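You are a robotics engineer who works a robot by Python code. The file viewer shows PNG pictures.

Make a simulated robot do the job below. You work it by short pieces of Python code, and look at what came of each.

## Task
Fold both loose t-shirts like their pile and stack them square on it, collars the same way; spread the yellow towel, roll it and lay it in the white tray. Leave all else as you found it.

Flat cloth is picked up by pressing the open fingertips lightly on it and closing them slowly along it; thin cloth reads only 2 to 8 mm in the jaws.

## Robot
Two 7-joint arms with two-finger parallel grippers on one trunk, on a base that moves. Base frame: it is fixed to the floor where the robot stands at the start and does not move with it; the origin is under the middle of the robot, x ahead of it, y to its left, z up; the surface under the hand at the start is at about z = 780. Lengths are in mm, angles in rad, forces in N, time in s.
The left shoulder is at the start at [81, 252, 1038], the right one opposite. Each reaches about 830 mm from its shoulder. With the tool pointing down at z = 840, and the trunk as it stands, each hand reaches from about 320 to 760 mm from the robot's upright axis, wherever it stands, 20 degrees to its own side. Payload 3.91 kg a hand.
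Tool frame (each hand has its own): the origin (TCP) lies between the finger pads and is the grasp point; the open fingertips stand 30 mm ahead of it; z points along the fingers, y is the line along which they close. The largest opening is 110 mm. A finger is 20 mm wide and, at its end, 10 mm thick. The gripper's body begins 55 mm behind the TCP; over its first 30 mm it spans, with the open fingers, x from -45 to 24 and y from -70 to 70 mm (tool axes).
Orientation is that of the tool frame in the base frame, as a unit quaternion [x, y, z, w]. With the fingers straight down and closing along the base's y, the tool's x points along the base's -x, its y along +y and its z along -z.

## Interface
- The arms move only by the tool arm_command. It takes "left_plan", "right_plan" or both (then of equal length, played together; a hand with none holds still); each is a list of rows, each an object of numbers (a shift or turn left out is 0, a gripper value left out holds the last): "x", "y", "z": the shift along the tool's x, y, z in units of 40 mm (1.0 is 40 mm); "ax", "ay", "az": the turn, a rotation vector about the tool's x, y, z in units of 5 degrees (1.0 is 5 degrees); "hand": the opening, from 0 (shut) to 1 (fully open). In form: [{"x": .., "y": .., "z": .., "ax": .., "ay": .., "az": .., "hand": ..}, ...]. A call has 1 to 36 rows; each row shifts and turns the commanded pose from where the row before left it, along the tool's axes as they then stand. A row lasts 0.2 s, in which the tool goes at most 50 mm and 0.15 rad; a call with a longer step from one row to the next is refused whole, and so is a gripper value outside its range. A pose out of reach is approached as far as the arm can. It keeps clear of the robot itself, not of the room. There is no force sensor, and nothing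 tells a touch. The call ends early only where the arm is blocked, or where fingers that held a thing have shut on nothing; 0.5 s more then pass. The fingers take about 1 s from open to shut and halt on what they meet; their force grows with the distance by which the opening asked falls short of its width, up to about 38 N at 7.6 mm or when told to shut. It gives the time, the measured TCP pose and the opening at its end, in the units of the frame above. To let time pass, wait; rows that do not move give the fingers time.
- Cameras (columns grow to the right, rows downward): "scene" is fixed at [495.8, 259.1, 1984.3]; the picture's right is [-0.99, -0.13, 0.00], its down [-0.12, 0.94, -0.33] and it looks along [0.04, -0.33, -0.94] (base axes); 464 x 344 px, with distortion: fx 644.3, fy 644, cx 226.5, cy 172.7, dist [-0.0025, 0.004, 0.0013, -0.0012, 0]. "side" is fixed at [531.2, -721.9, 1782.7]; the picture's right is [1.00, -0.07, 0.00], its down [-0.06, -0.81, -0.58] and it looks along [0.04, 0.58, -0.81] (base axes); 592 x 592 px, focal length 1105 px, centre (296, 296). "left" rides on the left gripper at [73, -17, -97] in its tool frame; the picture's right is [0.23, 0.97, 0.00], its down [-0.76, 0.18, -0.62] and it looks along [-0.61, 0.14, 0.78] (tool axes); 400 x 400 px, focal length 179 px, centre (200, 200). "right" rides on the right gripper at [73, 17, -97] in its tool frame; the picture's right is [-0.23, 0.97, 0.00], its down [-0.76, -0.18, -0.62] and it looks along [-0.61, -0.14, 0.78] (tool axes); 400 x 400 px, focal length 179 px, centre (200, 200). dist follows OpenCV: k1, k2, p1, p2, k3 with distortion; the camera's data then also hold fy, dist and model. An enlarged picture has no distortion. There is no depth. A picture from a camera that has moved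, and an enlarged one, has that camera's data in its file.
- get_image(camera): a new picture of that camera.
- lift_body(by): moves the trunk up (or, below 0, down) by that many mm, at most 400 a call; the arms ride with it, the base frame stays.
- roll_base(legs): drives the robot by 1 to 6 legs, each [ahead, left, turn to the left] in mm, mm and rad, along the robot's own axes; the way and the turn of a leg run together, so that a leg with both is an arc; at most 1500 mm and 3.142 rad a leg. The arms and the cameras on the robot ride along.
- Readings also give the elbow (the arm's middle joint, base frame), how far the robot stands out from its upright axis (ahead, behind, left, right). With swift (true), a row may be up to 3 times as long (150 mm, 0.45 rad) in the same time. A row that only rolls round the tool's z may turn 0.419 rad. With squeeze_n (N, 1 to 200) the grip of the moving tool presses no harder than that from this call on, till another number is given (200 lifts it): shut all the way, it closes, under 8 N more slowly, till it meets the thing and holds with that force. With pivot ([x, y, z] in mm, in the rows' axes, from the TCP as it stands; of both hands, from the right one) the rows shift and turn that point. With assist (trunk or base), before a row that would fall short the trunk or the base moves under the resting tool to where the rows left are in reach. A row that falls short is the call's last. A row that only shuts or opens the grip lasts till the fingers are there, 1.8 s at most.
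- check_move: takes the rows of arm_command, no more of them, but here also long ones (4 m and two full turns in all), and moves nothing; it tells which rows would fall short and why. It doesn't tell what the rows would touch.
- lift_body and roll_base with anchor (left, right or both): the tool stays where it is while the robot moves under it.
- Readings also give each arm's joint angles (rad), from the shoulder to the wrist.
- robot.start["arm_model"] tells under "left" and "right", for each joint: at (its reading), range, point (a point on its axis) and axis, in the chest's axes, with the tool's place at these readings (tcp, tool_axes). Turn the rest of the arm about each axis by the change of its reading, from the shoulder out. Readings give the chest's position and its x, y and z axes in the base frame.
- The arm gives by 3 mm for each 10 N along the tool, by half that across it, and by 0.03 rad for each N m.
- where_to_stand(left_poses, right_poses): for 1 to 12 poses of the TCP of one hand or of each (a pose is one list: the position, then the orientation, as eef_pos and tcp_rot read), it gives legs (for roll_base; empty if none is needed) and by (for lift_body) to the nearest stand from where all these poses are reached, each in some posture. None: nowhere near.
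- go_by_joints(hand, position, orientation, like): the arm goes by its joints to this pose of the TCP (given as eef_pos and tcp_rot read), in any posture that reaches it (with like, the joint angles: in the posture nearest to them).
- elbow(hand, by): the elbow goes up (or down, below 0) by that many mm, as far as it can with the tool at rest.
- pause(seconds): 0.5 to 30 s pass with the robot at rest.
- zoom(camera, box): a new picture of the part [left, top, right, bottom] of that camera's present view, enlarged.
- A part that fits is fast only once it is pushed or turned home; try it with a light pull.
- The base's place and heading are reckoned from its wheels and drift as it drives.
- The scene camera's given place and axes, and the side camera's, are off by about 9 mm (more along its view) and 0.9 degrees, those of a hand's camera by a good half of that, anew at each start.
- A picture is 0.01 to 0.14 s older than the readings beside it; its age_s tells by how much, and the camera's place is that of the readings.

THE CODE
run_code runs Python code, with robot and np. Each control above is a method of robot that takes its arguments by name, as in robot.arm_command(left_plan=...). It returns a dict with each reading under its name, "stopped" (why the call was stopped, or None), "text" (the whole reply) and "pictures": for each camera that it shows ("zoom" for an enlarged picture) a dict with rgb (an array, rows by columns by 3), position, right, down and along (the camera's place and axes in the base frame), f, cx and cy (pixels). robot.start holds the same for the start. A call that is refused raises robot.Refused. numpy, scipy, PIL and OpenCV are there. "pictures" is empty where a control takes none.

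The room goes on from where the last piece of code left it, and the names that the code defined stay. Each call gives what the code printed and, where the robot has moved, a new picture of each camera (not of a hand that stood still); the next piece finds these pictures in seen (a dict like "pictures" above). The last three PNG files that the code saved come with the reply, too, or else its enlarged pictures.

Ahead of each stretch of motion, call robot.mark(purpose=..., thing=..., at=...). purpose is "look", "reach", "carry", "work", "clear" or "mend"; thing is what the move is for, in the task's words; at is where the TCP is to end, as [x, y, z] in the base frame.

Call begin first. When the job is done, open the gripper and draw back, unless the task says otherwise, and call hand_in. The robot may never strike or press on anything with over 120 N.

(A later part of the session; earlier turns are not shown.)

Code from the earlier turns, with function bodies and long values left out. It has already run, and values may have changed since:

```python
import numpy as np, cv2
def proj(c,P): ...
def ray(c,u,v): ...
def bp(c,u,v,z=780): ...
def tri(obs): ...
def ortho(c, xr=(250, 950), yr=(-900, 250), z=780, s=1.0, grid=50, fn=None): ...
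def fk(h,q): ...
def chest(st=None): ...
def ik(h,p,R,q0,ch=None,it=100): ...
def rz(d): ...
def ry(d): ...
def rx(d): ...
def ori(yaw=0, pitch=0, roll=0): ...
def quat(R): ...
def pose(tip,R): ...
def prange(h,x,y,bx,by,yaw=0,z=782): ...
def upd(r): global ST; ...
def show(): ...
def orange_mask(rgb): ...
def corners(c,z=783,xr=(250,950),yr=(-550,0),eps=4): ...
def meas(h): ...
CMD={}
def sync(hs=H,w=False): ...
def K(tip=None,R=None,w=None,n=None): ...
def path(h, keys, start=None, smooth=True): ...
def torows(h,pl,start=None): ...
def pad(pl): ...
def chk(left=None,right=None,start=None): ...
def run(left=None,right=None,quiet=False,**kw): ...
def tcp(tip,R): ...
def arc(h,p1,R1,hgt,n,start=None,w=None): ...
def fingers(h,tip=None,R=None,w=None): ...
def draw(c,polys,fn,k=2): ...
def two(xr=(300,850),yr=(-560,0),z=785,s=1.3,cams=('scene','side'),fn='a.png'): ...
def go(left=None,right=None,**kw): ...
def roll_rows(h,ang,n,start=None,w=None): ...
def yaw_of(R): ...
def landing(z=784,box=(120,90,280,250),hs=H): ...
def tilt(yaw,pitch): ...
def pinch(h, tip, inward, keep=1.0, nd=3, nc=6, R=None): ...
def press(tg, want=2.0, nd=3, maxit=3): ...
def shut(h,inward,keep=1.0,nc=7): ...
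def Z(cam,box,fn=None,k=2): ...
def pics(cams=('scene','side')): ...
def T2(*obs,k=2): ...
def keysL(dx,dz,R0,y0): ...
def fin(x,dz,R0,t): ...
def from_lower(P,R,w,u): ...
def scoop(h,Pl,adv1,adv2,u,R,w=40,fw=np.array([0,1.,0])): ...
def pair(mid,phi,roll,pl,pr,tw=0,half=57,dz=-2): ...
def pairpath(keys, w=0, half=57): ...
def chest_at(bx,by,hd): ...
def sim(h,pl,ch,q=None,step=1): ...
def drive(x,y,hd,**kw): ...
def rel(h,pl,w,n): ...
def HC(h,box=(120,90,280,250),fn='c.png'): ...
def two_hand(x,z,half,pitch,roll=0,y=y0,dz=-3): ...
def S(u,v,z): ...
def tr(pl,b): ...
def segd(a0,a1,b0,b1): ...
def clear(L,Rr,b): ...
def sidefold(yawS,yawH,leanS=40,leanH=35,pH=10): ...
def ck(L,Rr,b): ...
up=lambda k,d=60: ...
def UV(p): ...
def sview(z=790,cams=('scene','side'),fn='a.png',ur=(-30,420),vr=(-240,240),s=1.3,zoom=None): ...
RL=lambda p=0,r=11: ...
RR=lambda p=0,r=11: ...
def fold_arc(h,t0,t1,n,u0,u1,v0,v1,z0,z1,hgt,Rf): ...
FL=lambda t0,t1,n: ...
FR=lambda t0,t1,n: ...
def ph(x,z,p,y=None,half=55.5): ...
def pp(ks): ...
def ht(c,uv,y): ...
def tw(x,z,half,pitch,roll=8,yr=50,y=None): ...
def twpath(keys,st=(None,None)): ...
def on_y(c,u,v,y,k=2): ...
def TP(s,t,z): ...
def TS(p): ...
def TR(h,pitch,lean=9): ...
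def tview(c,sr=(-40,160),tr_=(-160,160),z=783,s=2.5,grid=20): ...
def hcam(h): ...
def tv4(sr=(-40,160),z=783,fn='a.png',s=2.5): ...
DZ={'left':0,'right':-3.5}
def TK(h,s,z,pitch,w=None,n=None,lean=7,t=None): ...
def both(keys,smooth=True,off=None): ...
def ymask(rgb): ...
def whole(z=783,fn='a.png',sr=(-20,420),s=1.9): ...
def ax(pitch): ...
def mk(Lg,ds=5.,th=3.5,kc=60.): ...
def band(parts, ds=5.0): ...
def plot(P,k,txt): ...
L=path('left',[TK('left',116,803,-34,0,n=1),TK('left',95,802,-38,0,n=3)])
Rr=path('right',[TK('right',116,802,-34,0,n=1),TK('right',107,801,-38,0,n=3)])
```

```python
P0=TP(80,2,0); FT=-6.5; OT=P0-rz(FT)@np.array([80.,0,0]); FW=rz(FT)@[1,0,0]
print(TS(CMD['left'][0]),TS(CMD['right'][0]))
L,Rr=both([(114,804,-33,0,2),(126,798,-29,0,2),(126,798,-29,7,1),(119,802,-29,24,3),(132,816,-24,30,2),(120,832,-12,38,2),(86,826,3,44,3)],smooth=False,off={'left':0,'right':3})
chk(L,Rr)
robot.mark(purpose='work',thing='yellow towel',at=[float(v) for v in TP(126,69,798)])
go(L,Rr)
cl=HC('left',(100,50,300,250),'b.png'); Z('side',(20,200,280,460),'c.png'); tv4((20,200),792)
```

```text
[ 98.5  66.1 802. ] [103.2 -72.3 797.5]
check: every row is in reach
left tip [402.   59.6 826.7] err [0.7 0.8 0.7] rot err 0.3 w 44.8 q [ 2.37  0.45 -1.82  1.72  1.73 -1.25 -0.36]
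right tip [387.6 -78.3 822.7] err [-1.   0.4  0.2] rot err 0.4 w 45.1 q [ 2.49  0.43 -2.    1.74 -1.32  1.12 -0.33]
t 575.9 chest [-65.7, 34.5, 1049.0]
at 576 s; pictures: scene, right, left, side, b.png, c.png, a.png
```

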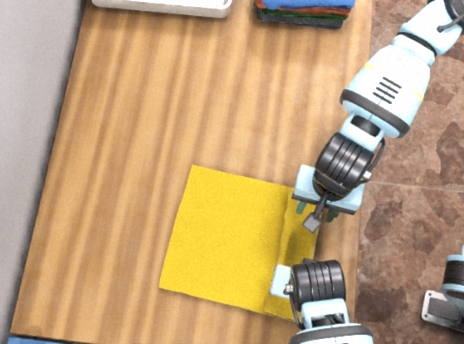

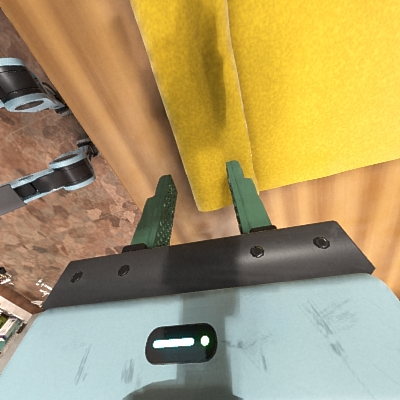

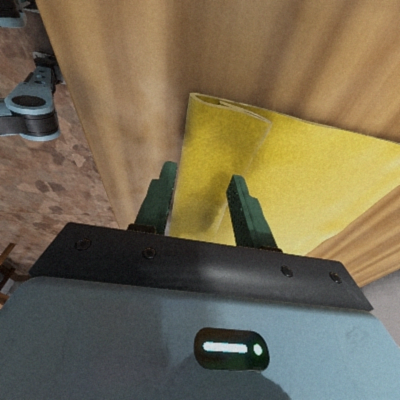

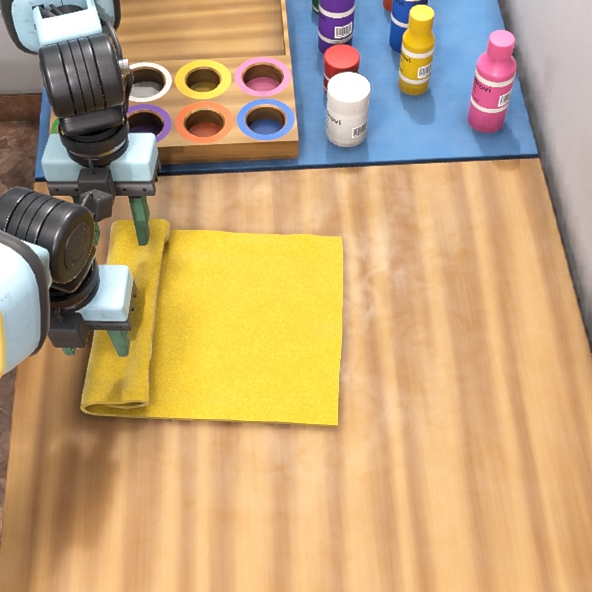

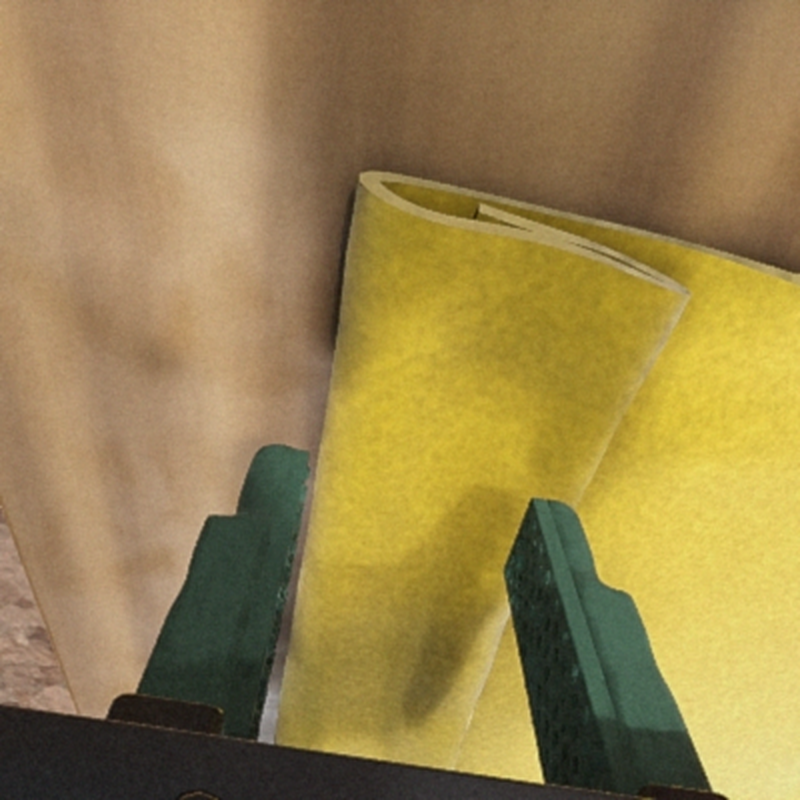

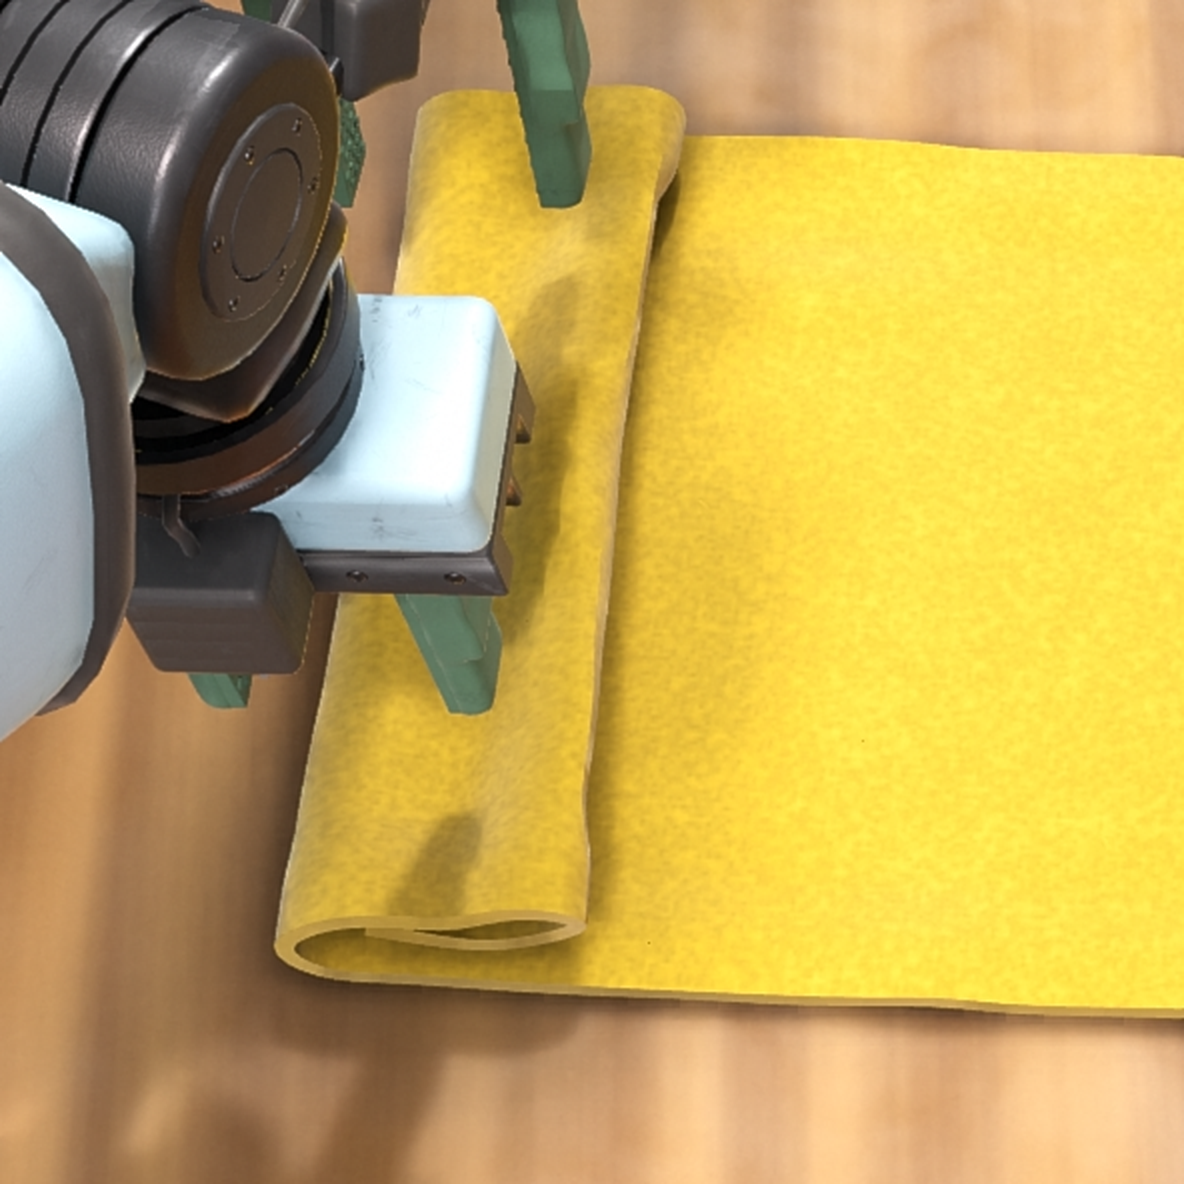

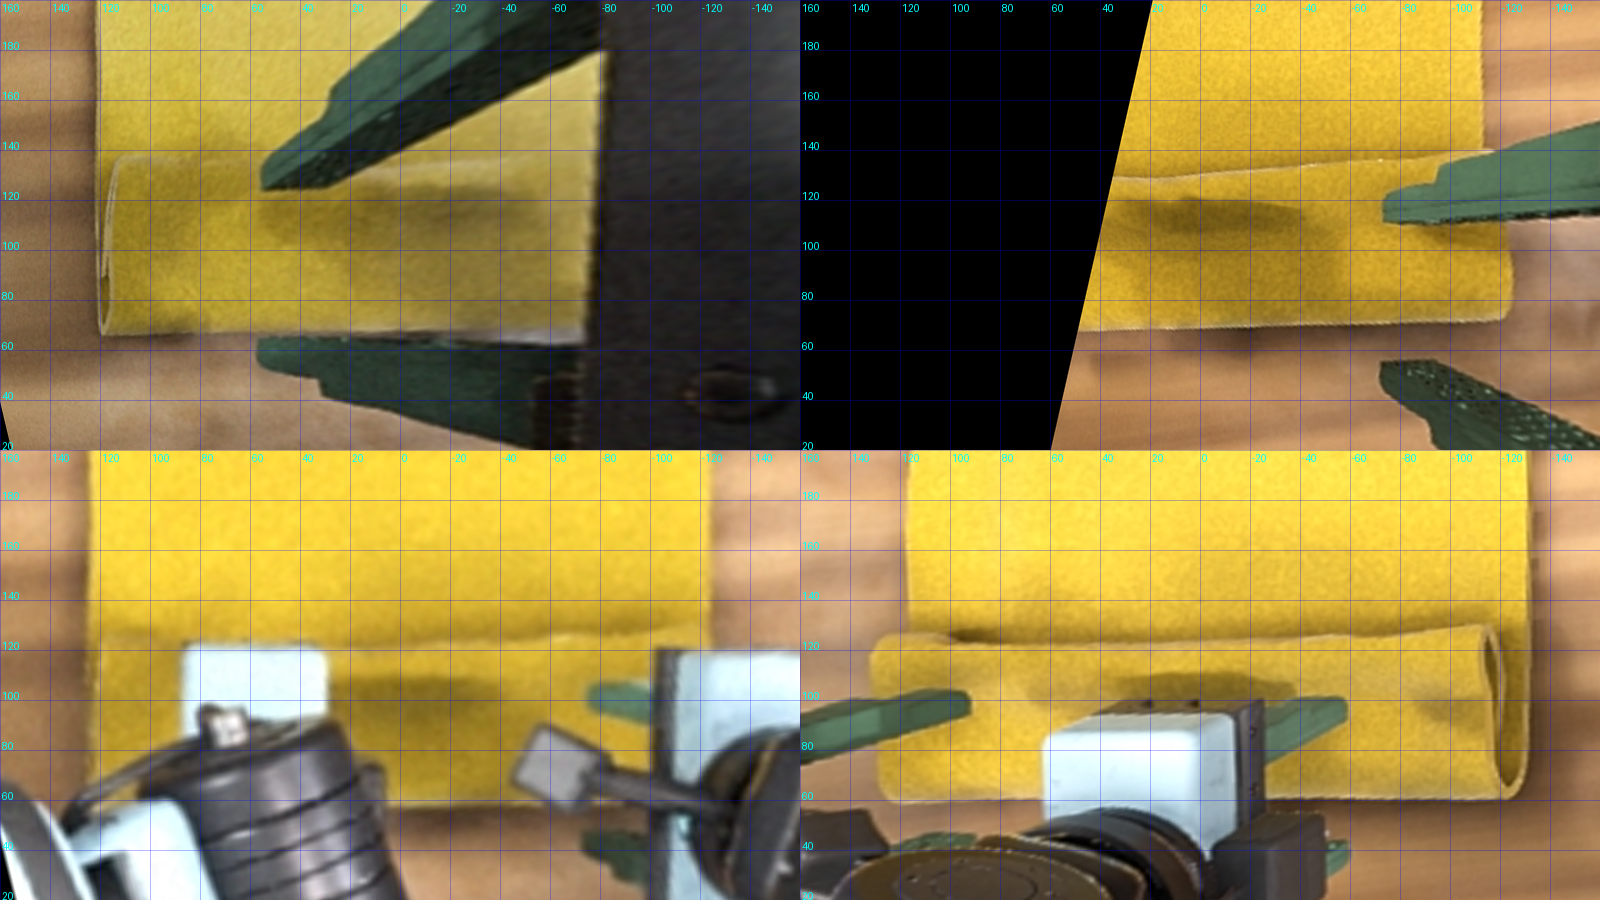

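```python
robot.mark(purpose='reach',thing='yellow towel',at=[float(v) for v in TP(87,69,791)])
drive(-8,29.6,-6.0,anchor='both')
for h,fn in (('left','b.png'),('right','c.png')):
    c=HC(h,(100,60,300,260)); p=meas(h)[0]
    draw(c,[(f,'cyan') for f in fingers(h)]+[(f,'red') for f in fingers(h,[p[0],p[1],792+DZ[h]])],fn)
tv4((20,200),793); print(TS(meas('left')[0]),TS(meas('right')[0]))
```

```text
left tip [401.   60.4 826. ] z [ 0.04 -0.13 -0.99] y [ 0.99 -0.12  0.05] w 44.8 q [ 2.43  0.56 -1.83  2.2   1.63 -1.23  0.03]
right tip [387.  -77.9 822.3] z [ 0.07  0.12 -0.99] y [ 0.99 -0.11  0.05] w 45.1 q [ 2.6   0.46 -2.02  2.18 -1.43  1.03  0.06]
t 579.0 base [-7.1, 24.4, -0.107] chest [57.8, 20.2, 1048.4] stopped None
[ 85.5  70.5 826. ] [ 87.2 -68.4 822.3]
at 579 s; pictures: scene, side, b.png, c.png, a.png
```

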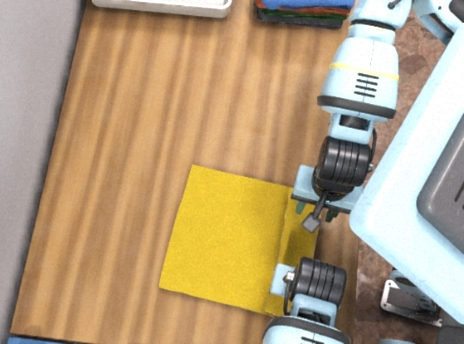

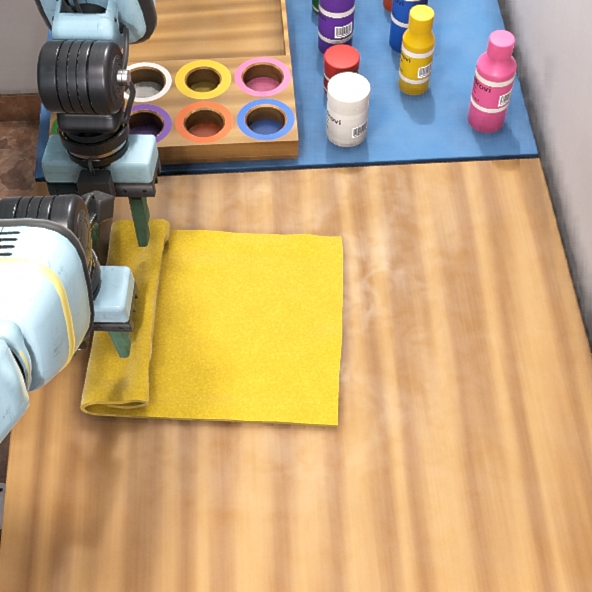

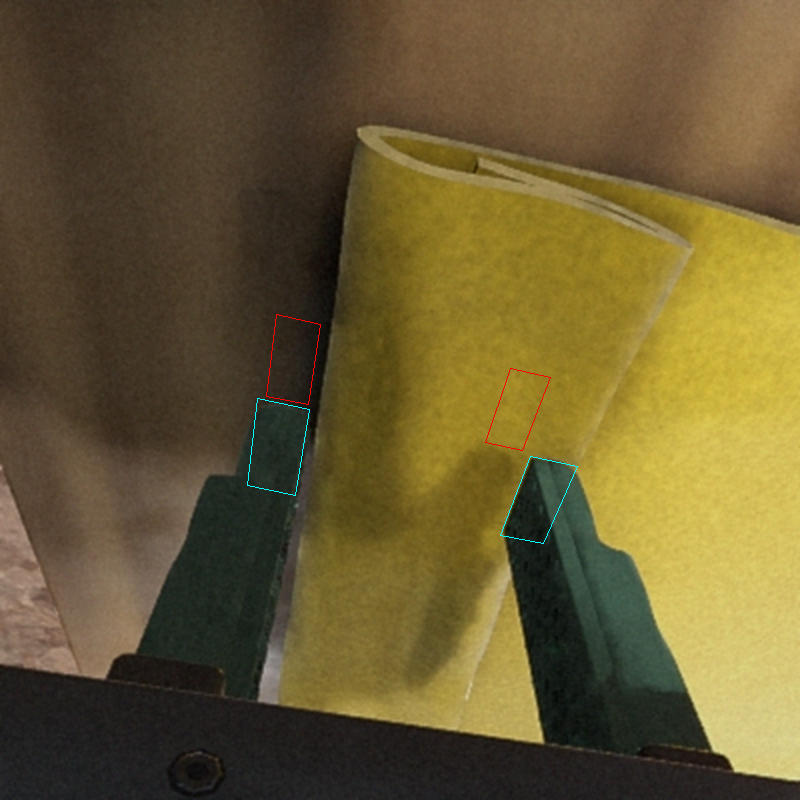

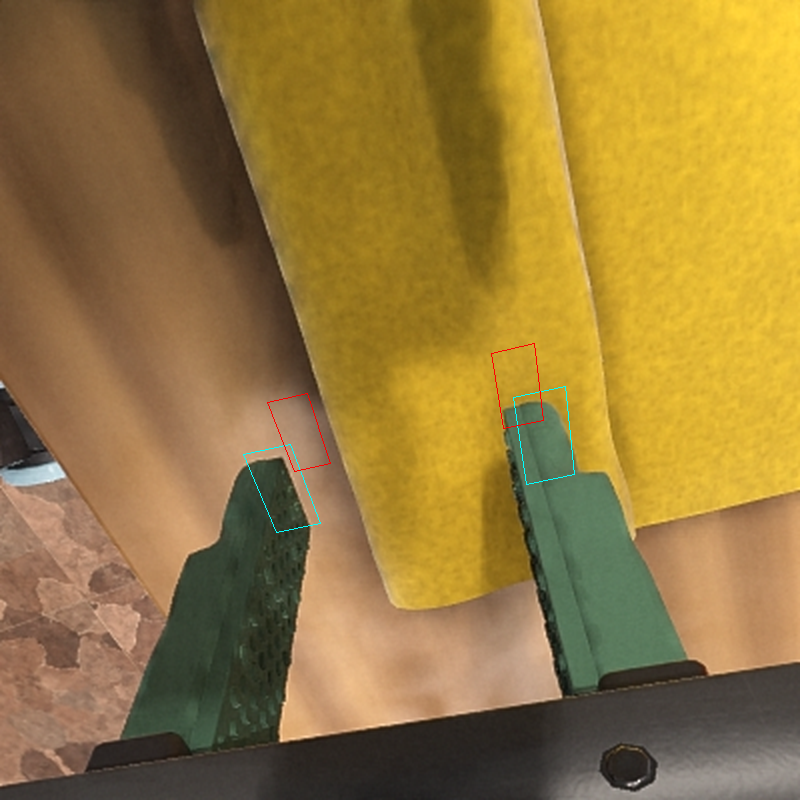

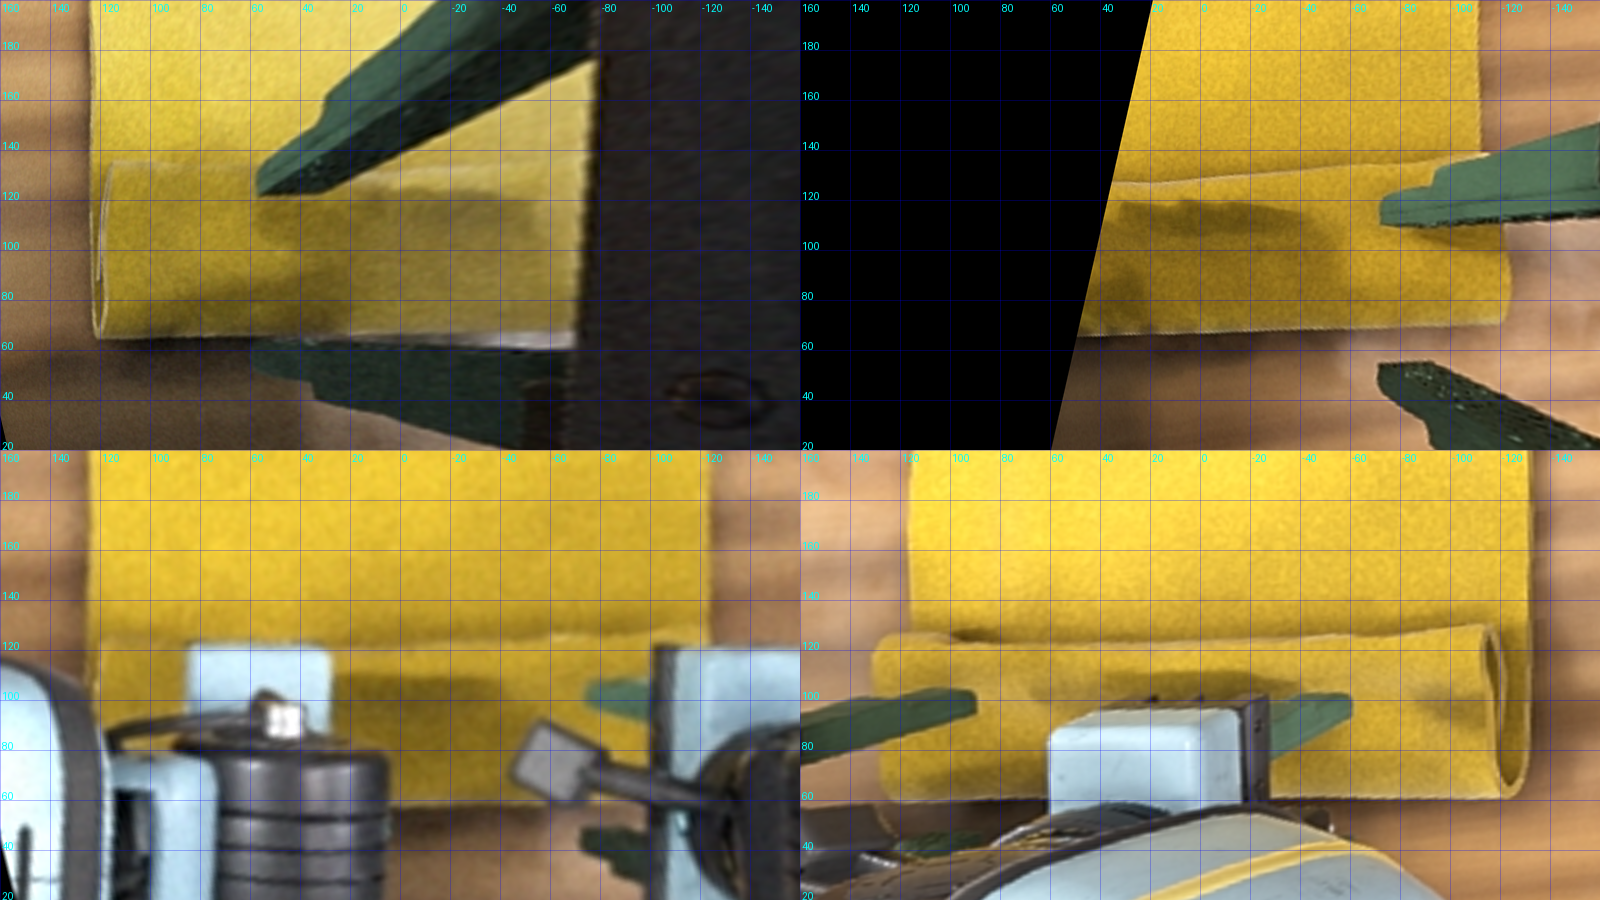

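```python
L,Rr=both([(85,791.5,10,45,4),(75,791.5,10,0,7),(75,791.5,10,0,1)],smooth=False,off={'left':0,'right':4})
robot.mark(purpose='reach',thing='yellow towel',at=[float(v) for v in TP(75,69,791.5)])
go(L,Rr)
cl=HC('left',(100,50,300,250),'b.png'); Z('side',(20,200,280,460),'c.png'); tv4((20,200),793)
```

```text
left tip [389.5  59.9 791.5] err [-0.8 -0.1 -0. ] rot err 0.1 w 3.7 q [ 2.38  0.53 -1.9   2.32  1.36 -1.2   0.22]
right tip [379.  -77.7 788.5] err [ 0.3 -0.1  0.5] rot err 0.3 w 7.0 q [ 2.56  0.42 -2.09  2.29 -1.74  1.    0.3 ]
t 582.0 chest [57.1, 20.1, 1048.6]
at 582 s; pictures: scene, right, left, side, b.png, c.png, a.png
```

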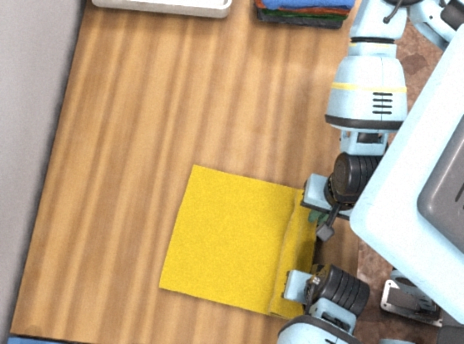

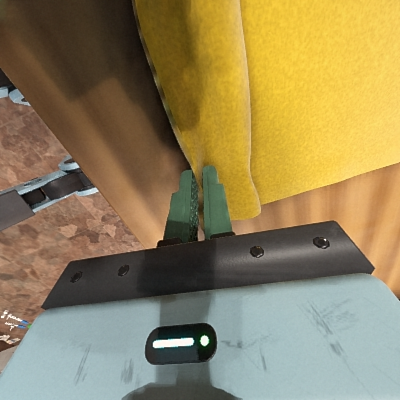

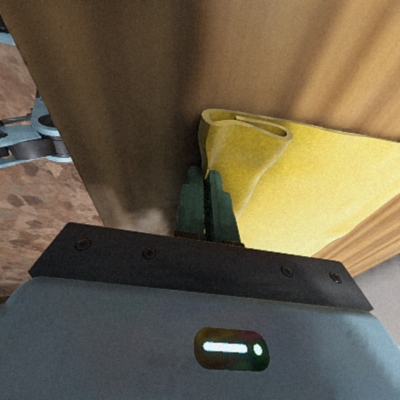

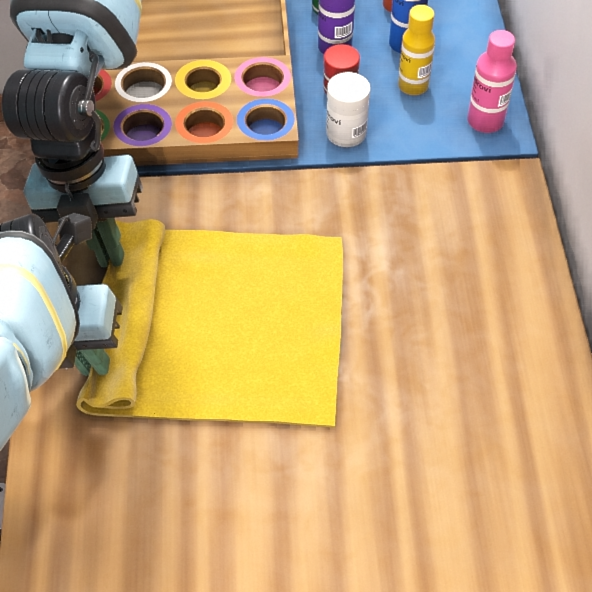

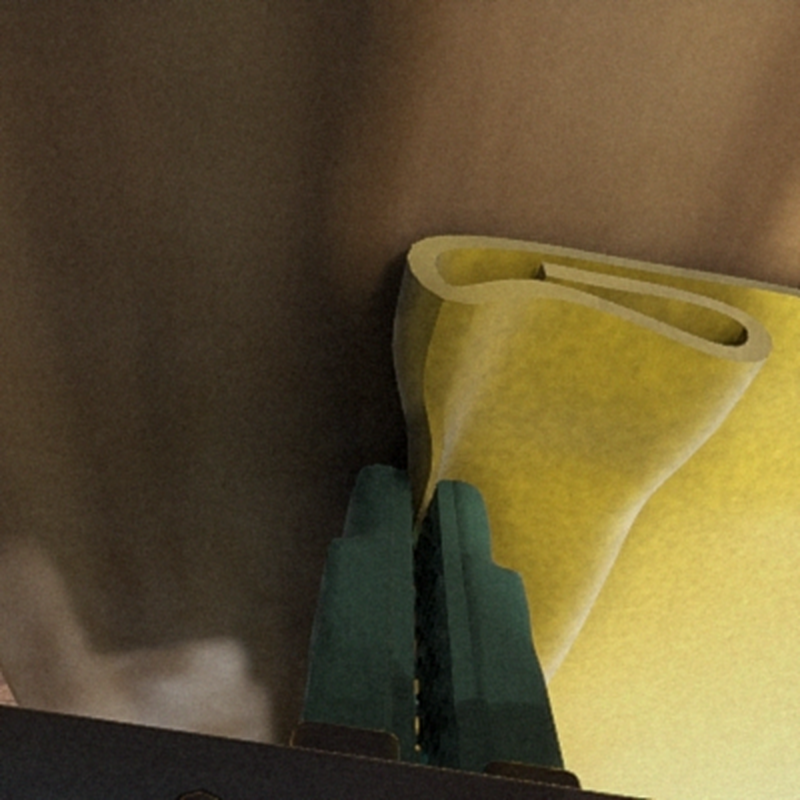

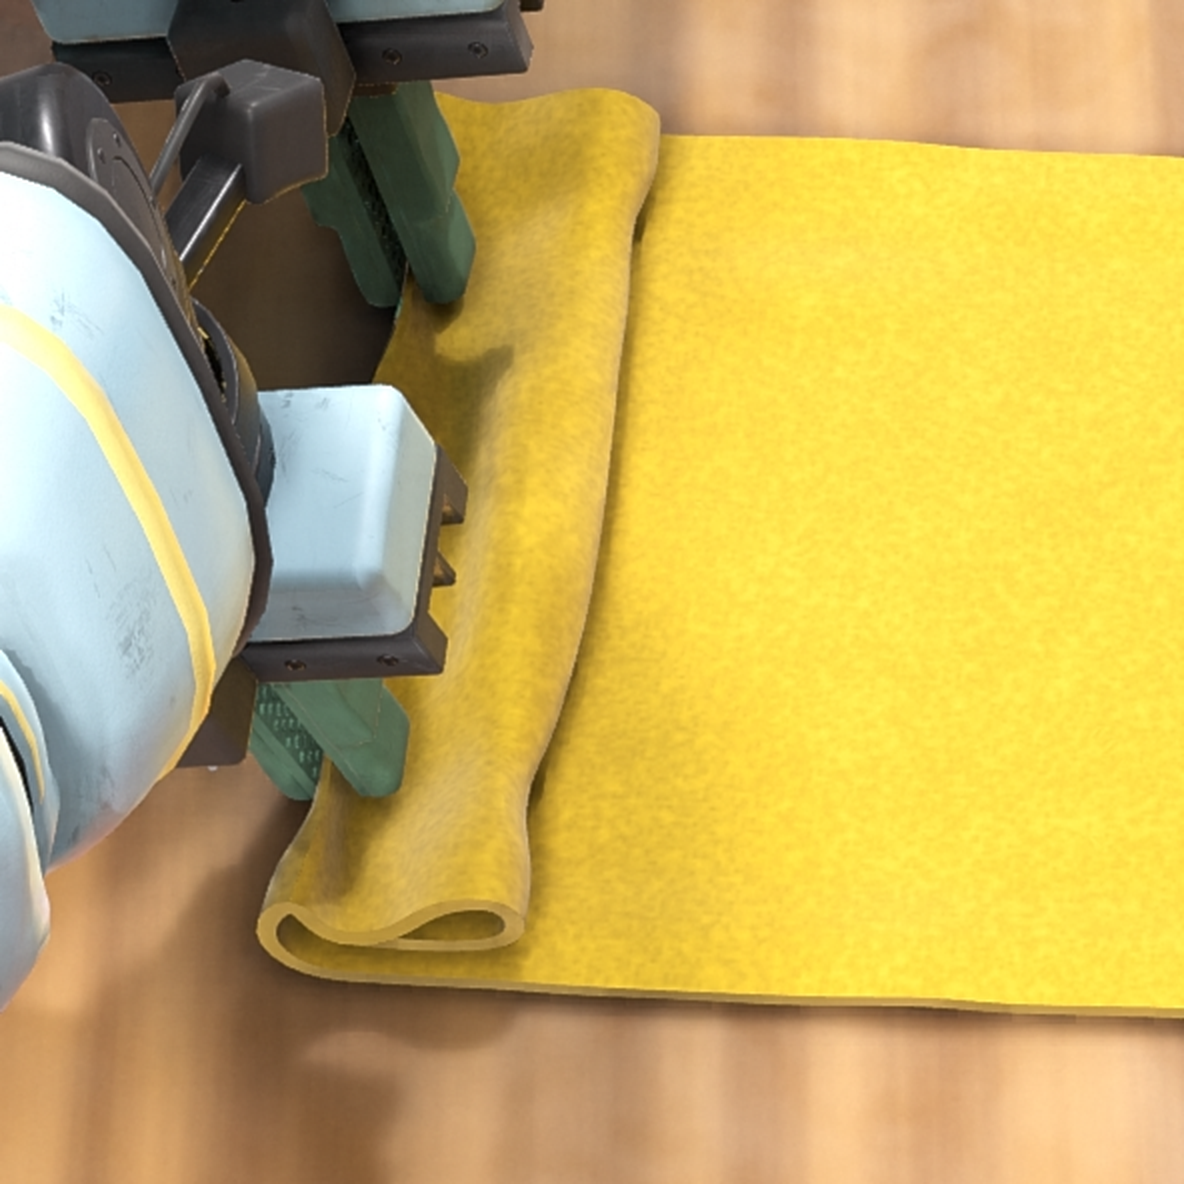

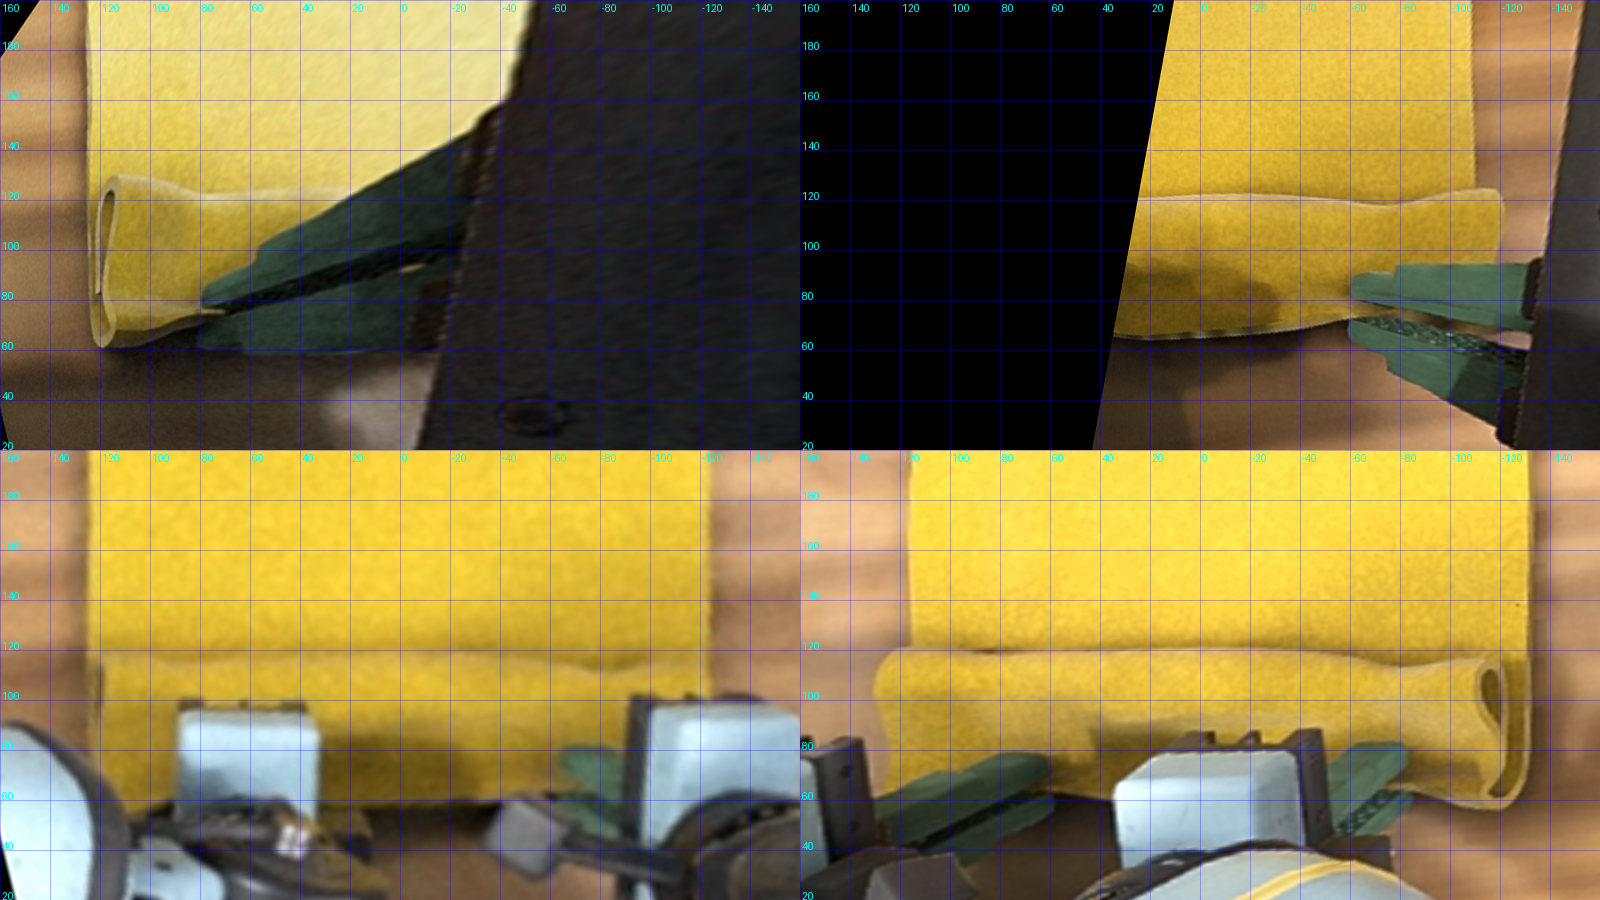

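```python
L,Rr=both([(80,808,4,0,2),(96,826,-6,0,2),(125,835,-18,0,2),(156,824,-30,0,2),(169,805,-36,0,2)],off={'left':0,'right':1}); chk(L,Rr)
robot.mark(purpose='work',thing='yellow towel',at=[float(v) for v in TP(169,69,805)])
go(L,Rr)
cl=HC('left',(100,50,300,250),'b.png'); Z('side',(60,200,320,460),'c.png'); tv4((60,240),793)
```

```text
check: every row is in reach
left tip [482.5  49.1 804.6] err [-1.3 -0.3 -0.4] rot err 0.3 w 3.7 q [ 2.16  0.3  -1.76  1.24  2.21 -1.68 -0.64]
right tip [468.4 -87.6 801.2] err [-0.7  0.3 -0.3] rot err 0.2 w 6.3 q [ 2.24  0.26 -1.91  1.22 -0.81  1.6  -0.67]
t 584.8 chest [57.1, 20.1, 1048.7]
at 585 s; pictures: scene, right, left, side, b.png, c.png, a.png
```

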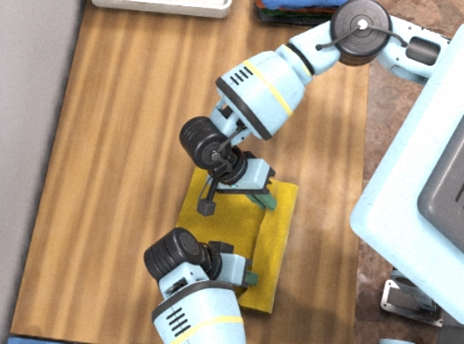

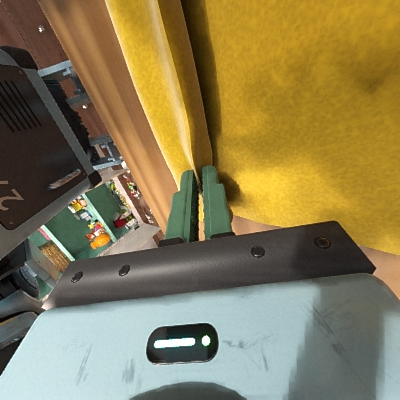

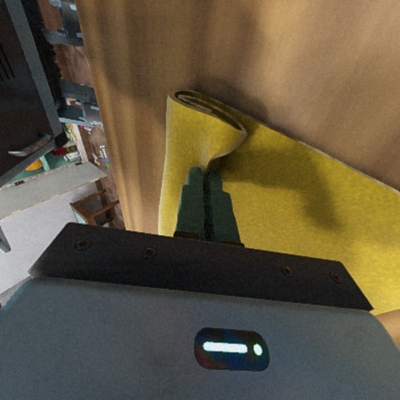

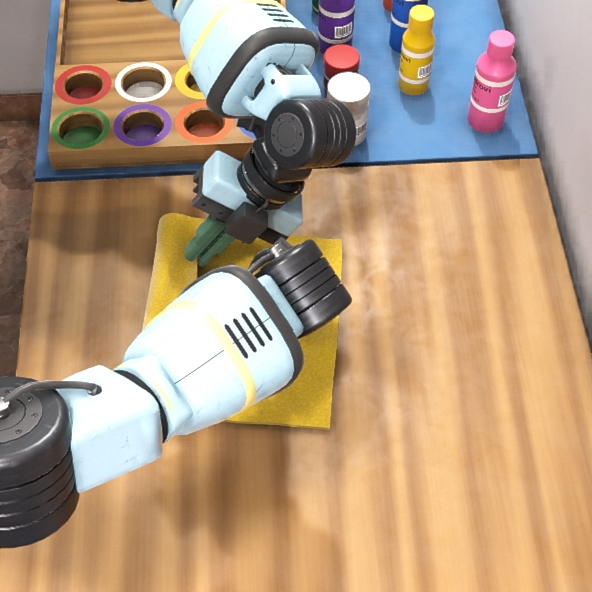

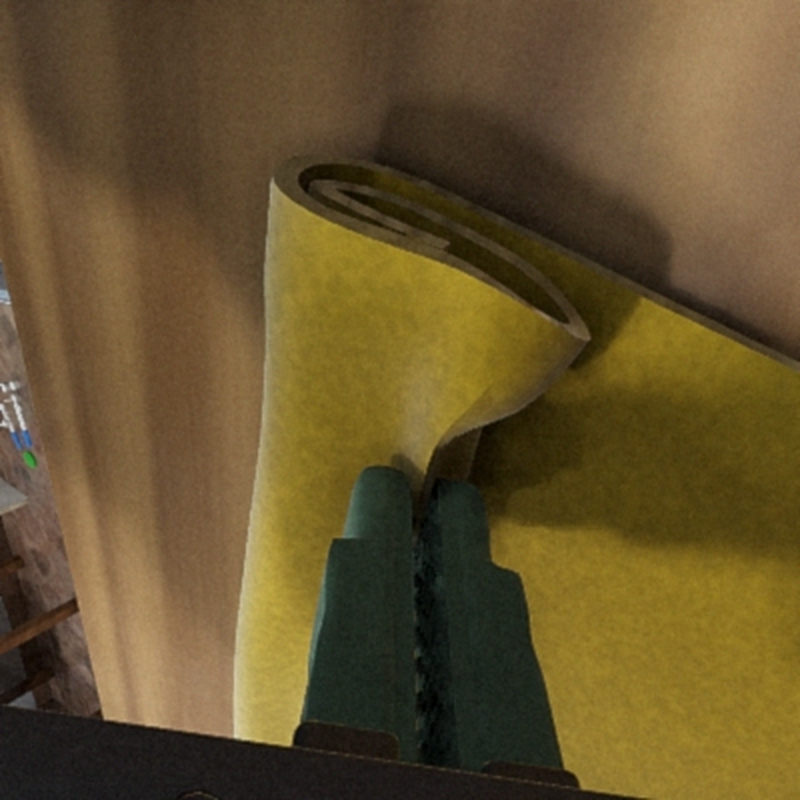

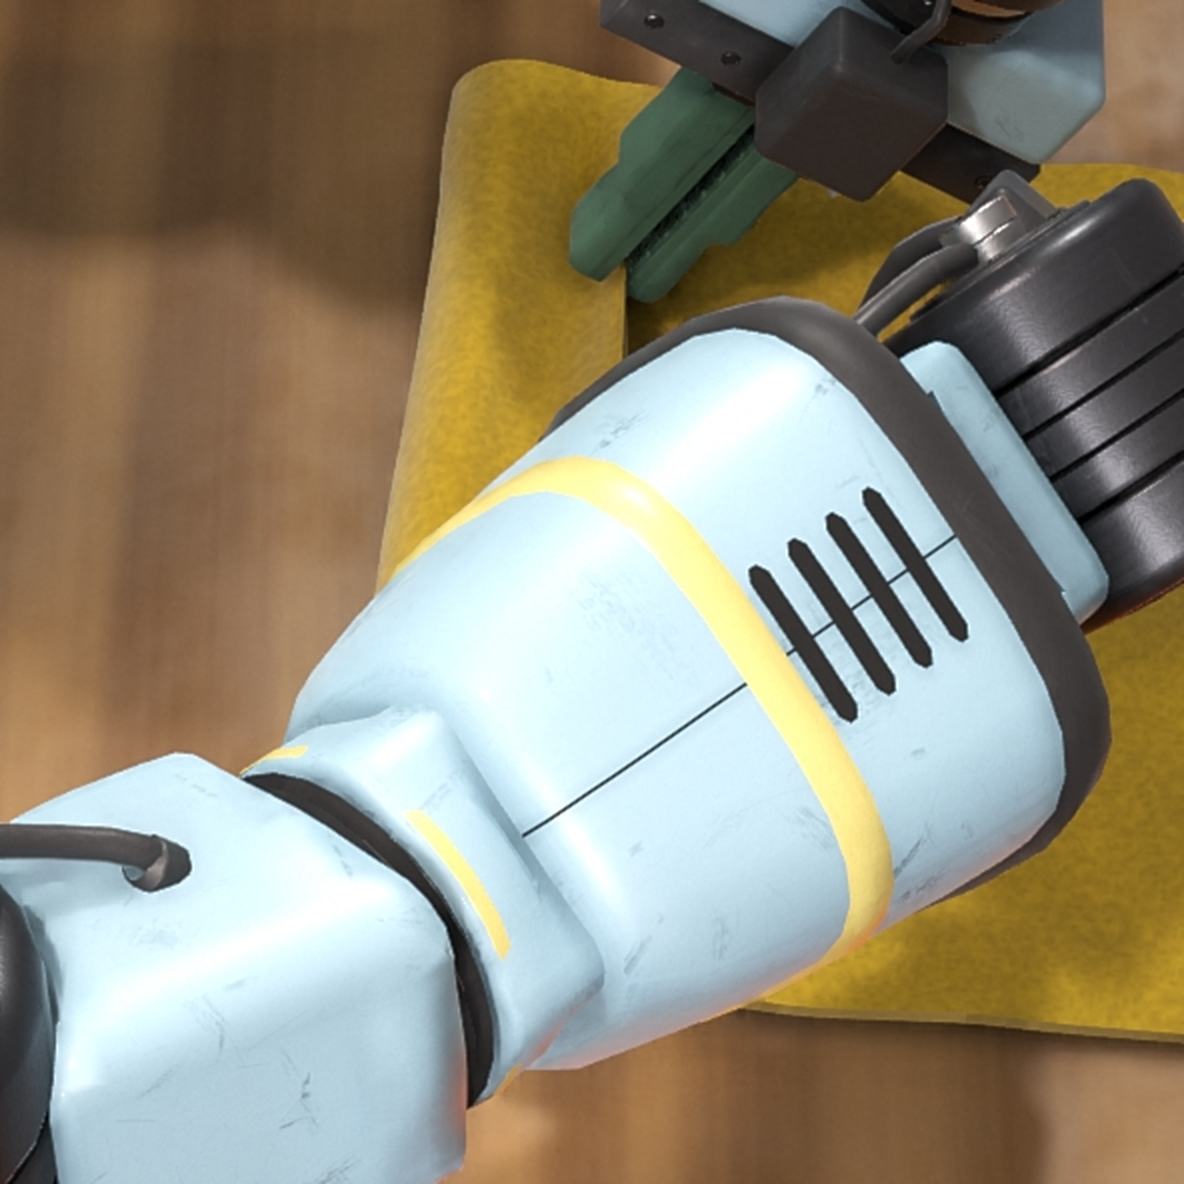

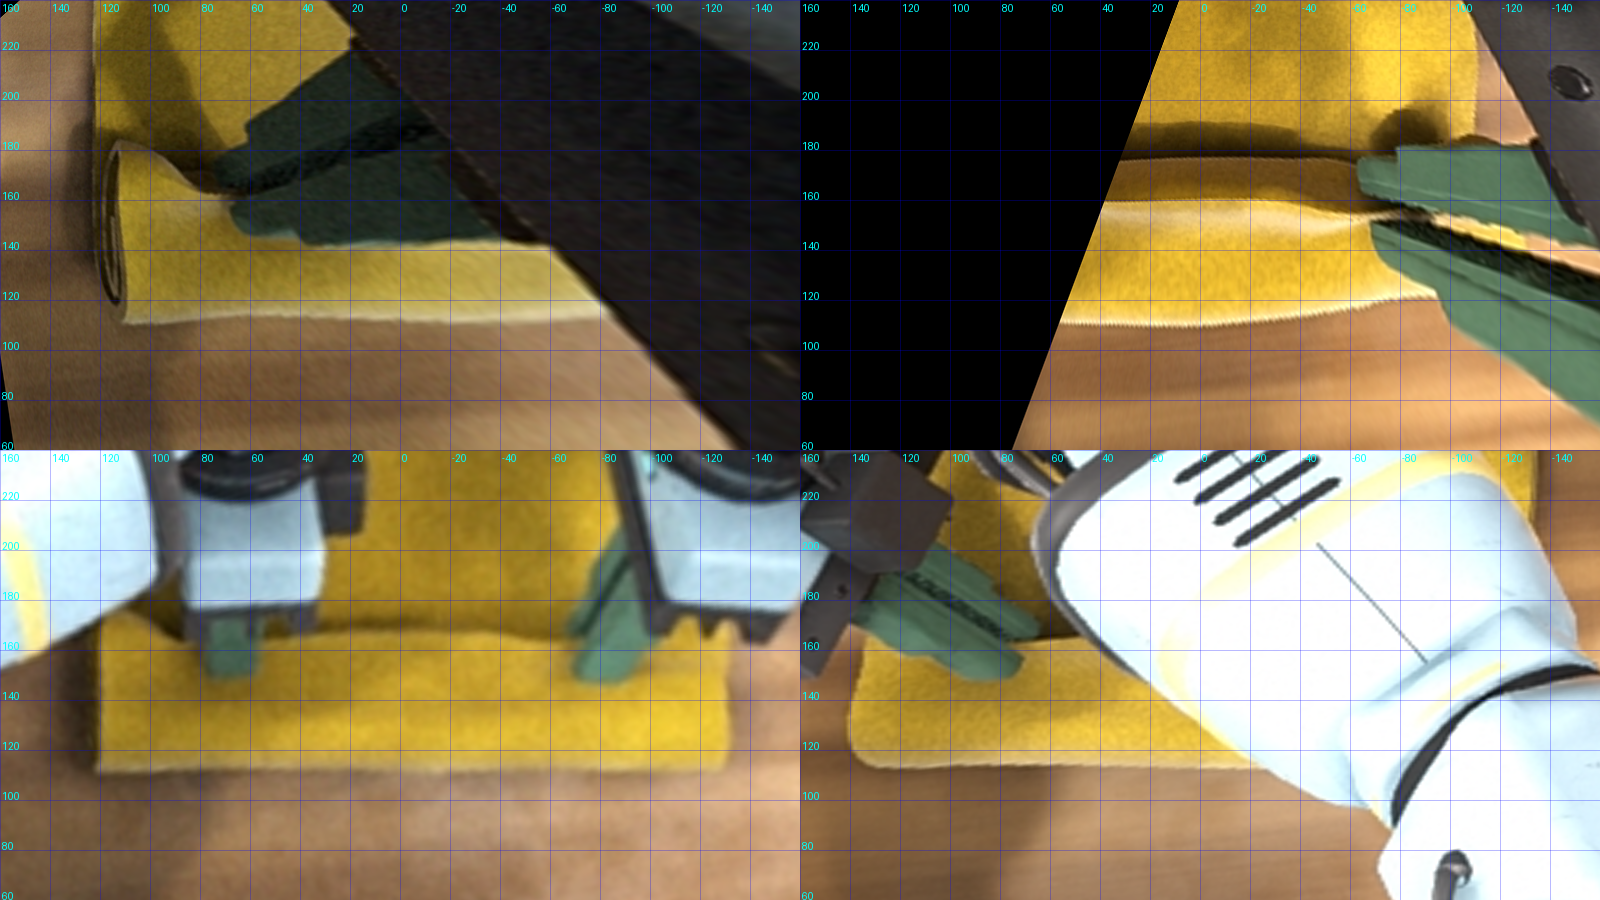

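```python
L,Rr=both([(177,801,-36,0,1),(177,801,-36,7,1),(170,806,-36,24,3),(184,822,-28,30,2),(174,840,-12,38,2),(142,836,10,46,3)],smooth=False,off={'left':0,'right':1})
chk(L,Rr)
robot.mark(purpose='work',thing='yellow towel',at=[float(v) for v in TP(142,69,836)])
go(L,Rr)
cl=HC('left',(100,50,300,250),'b.png'); Z('side',(80,200,340,460),'c.png'); tv4((80,260),797)
```

```text
check: every row is in reach
left tip [456.3  52.2 835.6] err [-0.6 -0.2 -0.4] rot err 0.1 w 46.6 q [ 2.46  0.54 -1.86  2.1   1.56 -1.19 -0.03]
right tip [442.1 -84.5 832.5] err [-0.2  0.3  0. ] rot err 0.3 w 46.6 q [ 2.62  0.45 -2.05  2.09 -1.51  1.02  0.01]
t 587.8 chest [57.4, 20.1, 1048.7]
at 588 s; pictures: scene, right, left, side, b.png, c.png, a.png
```

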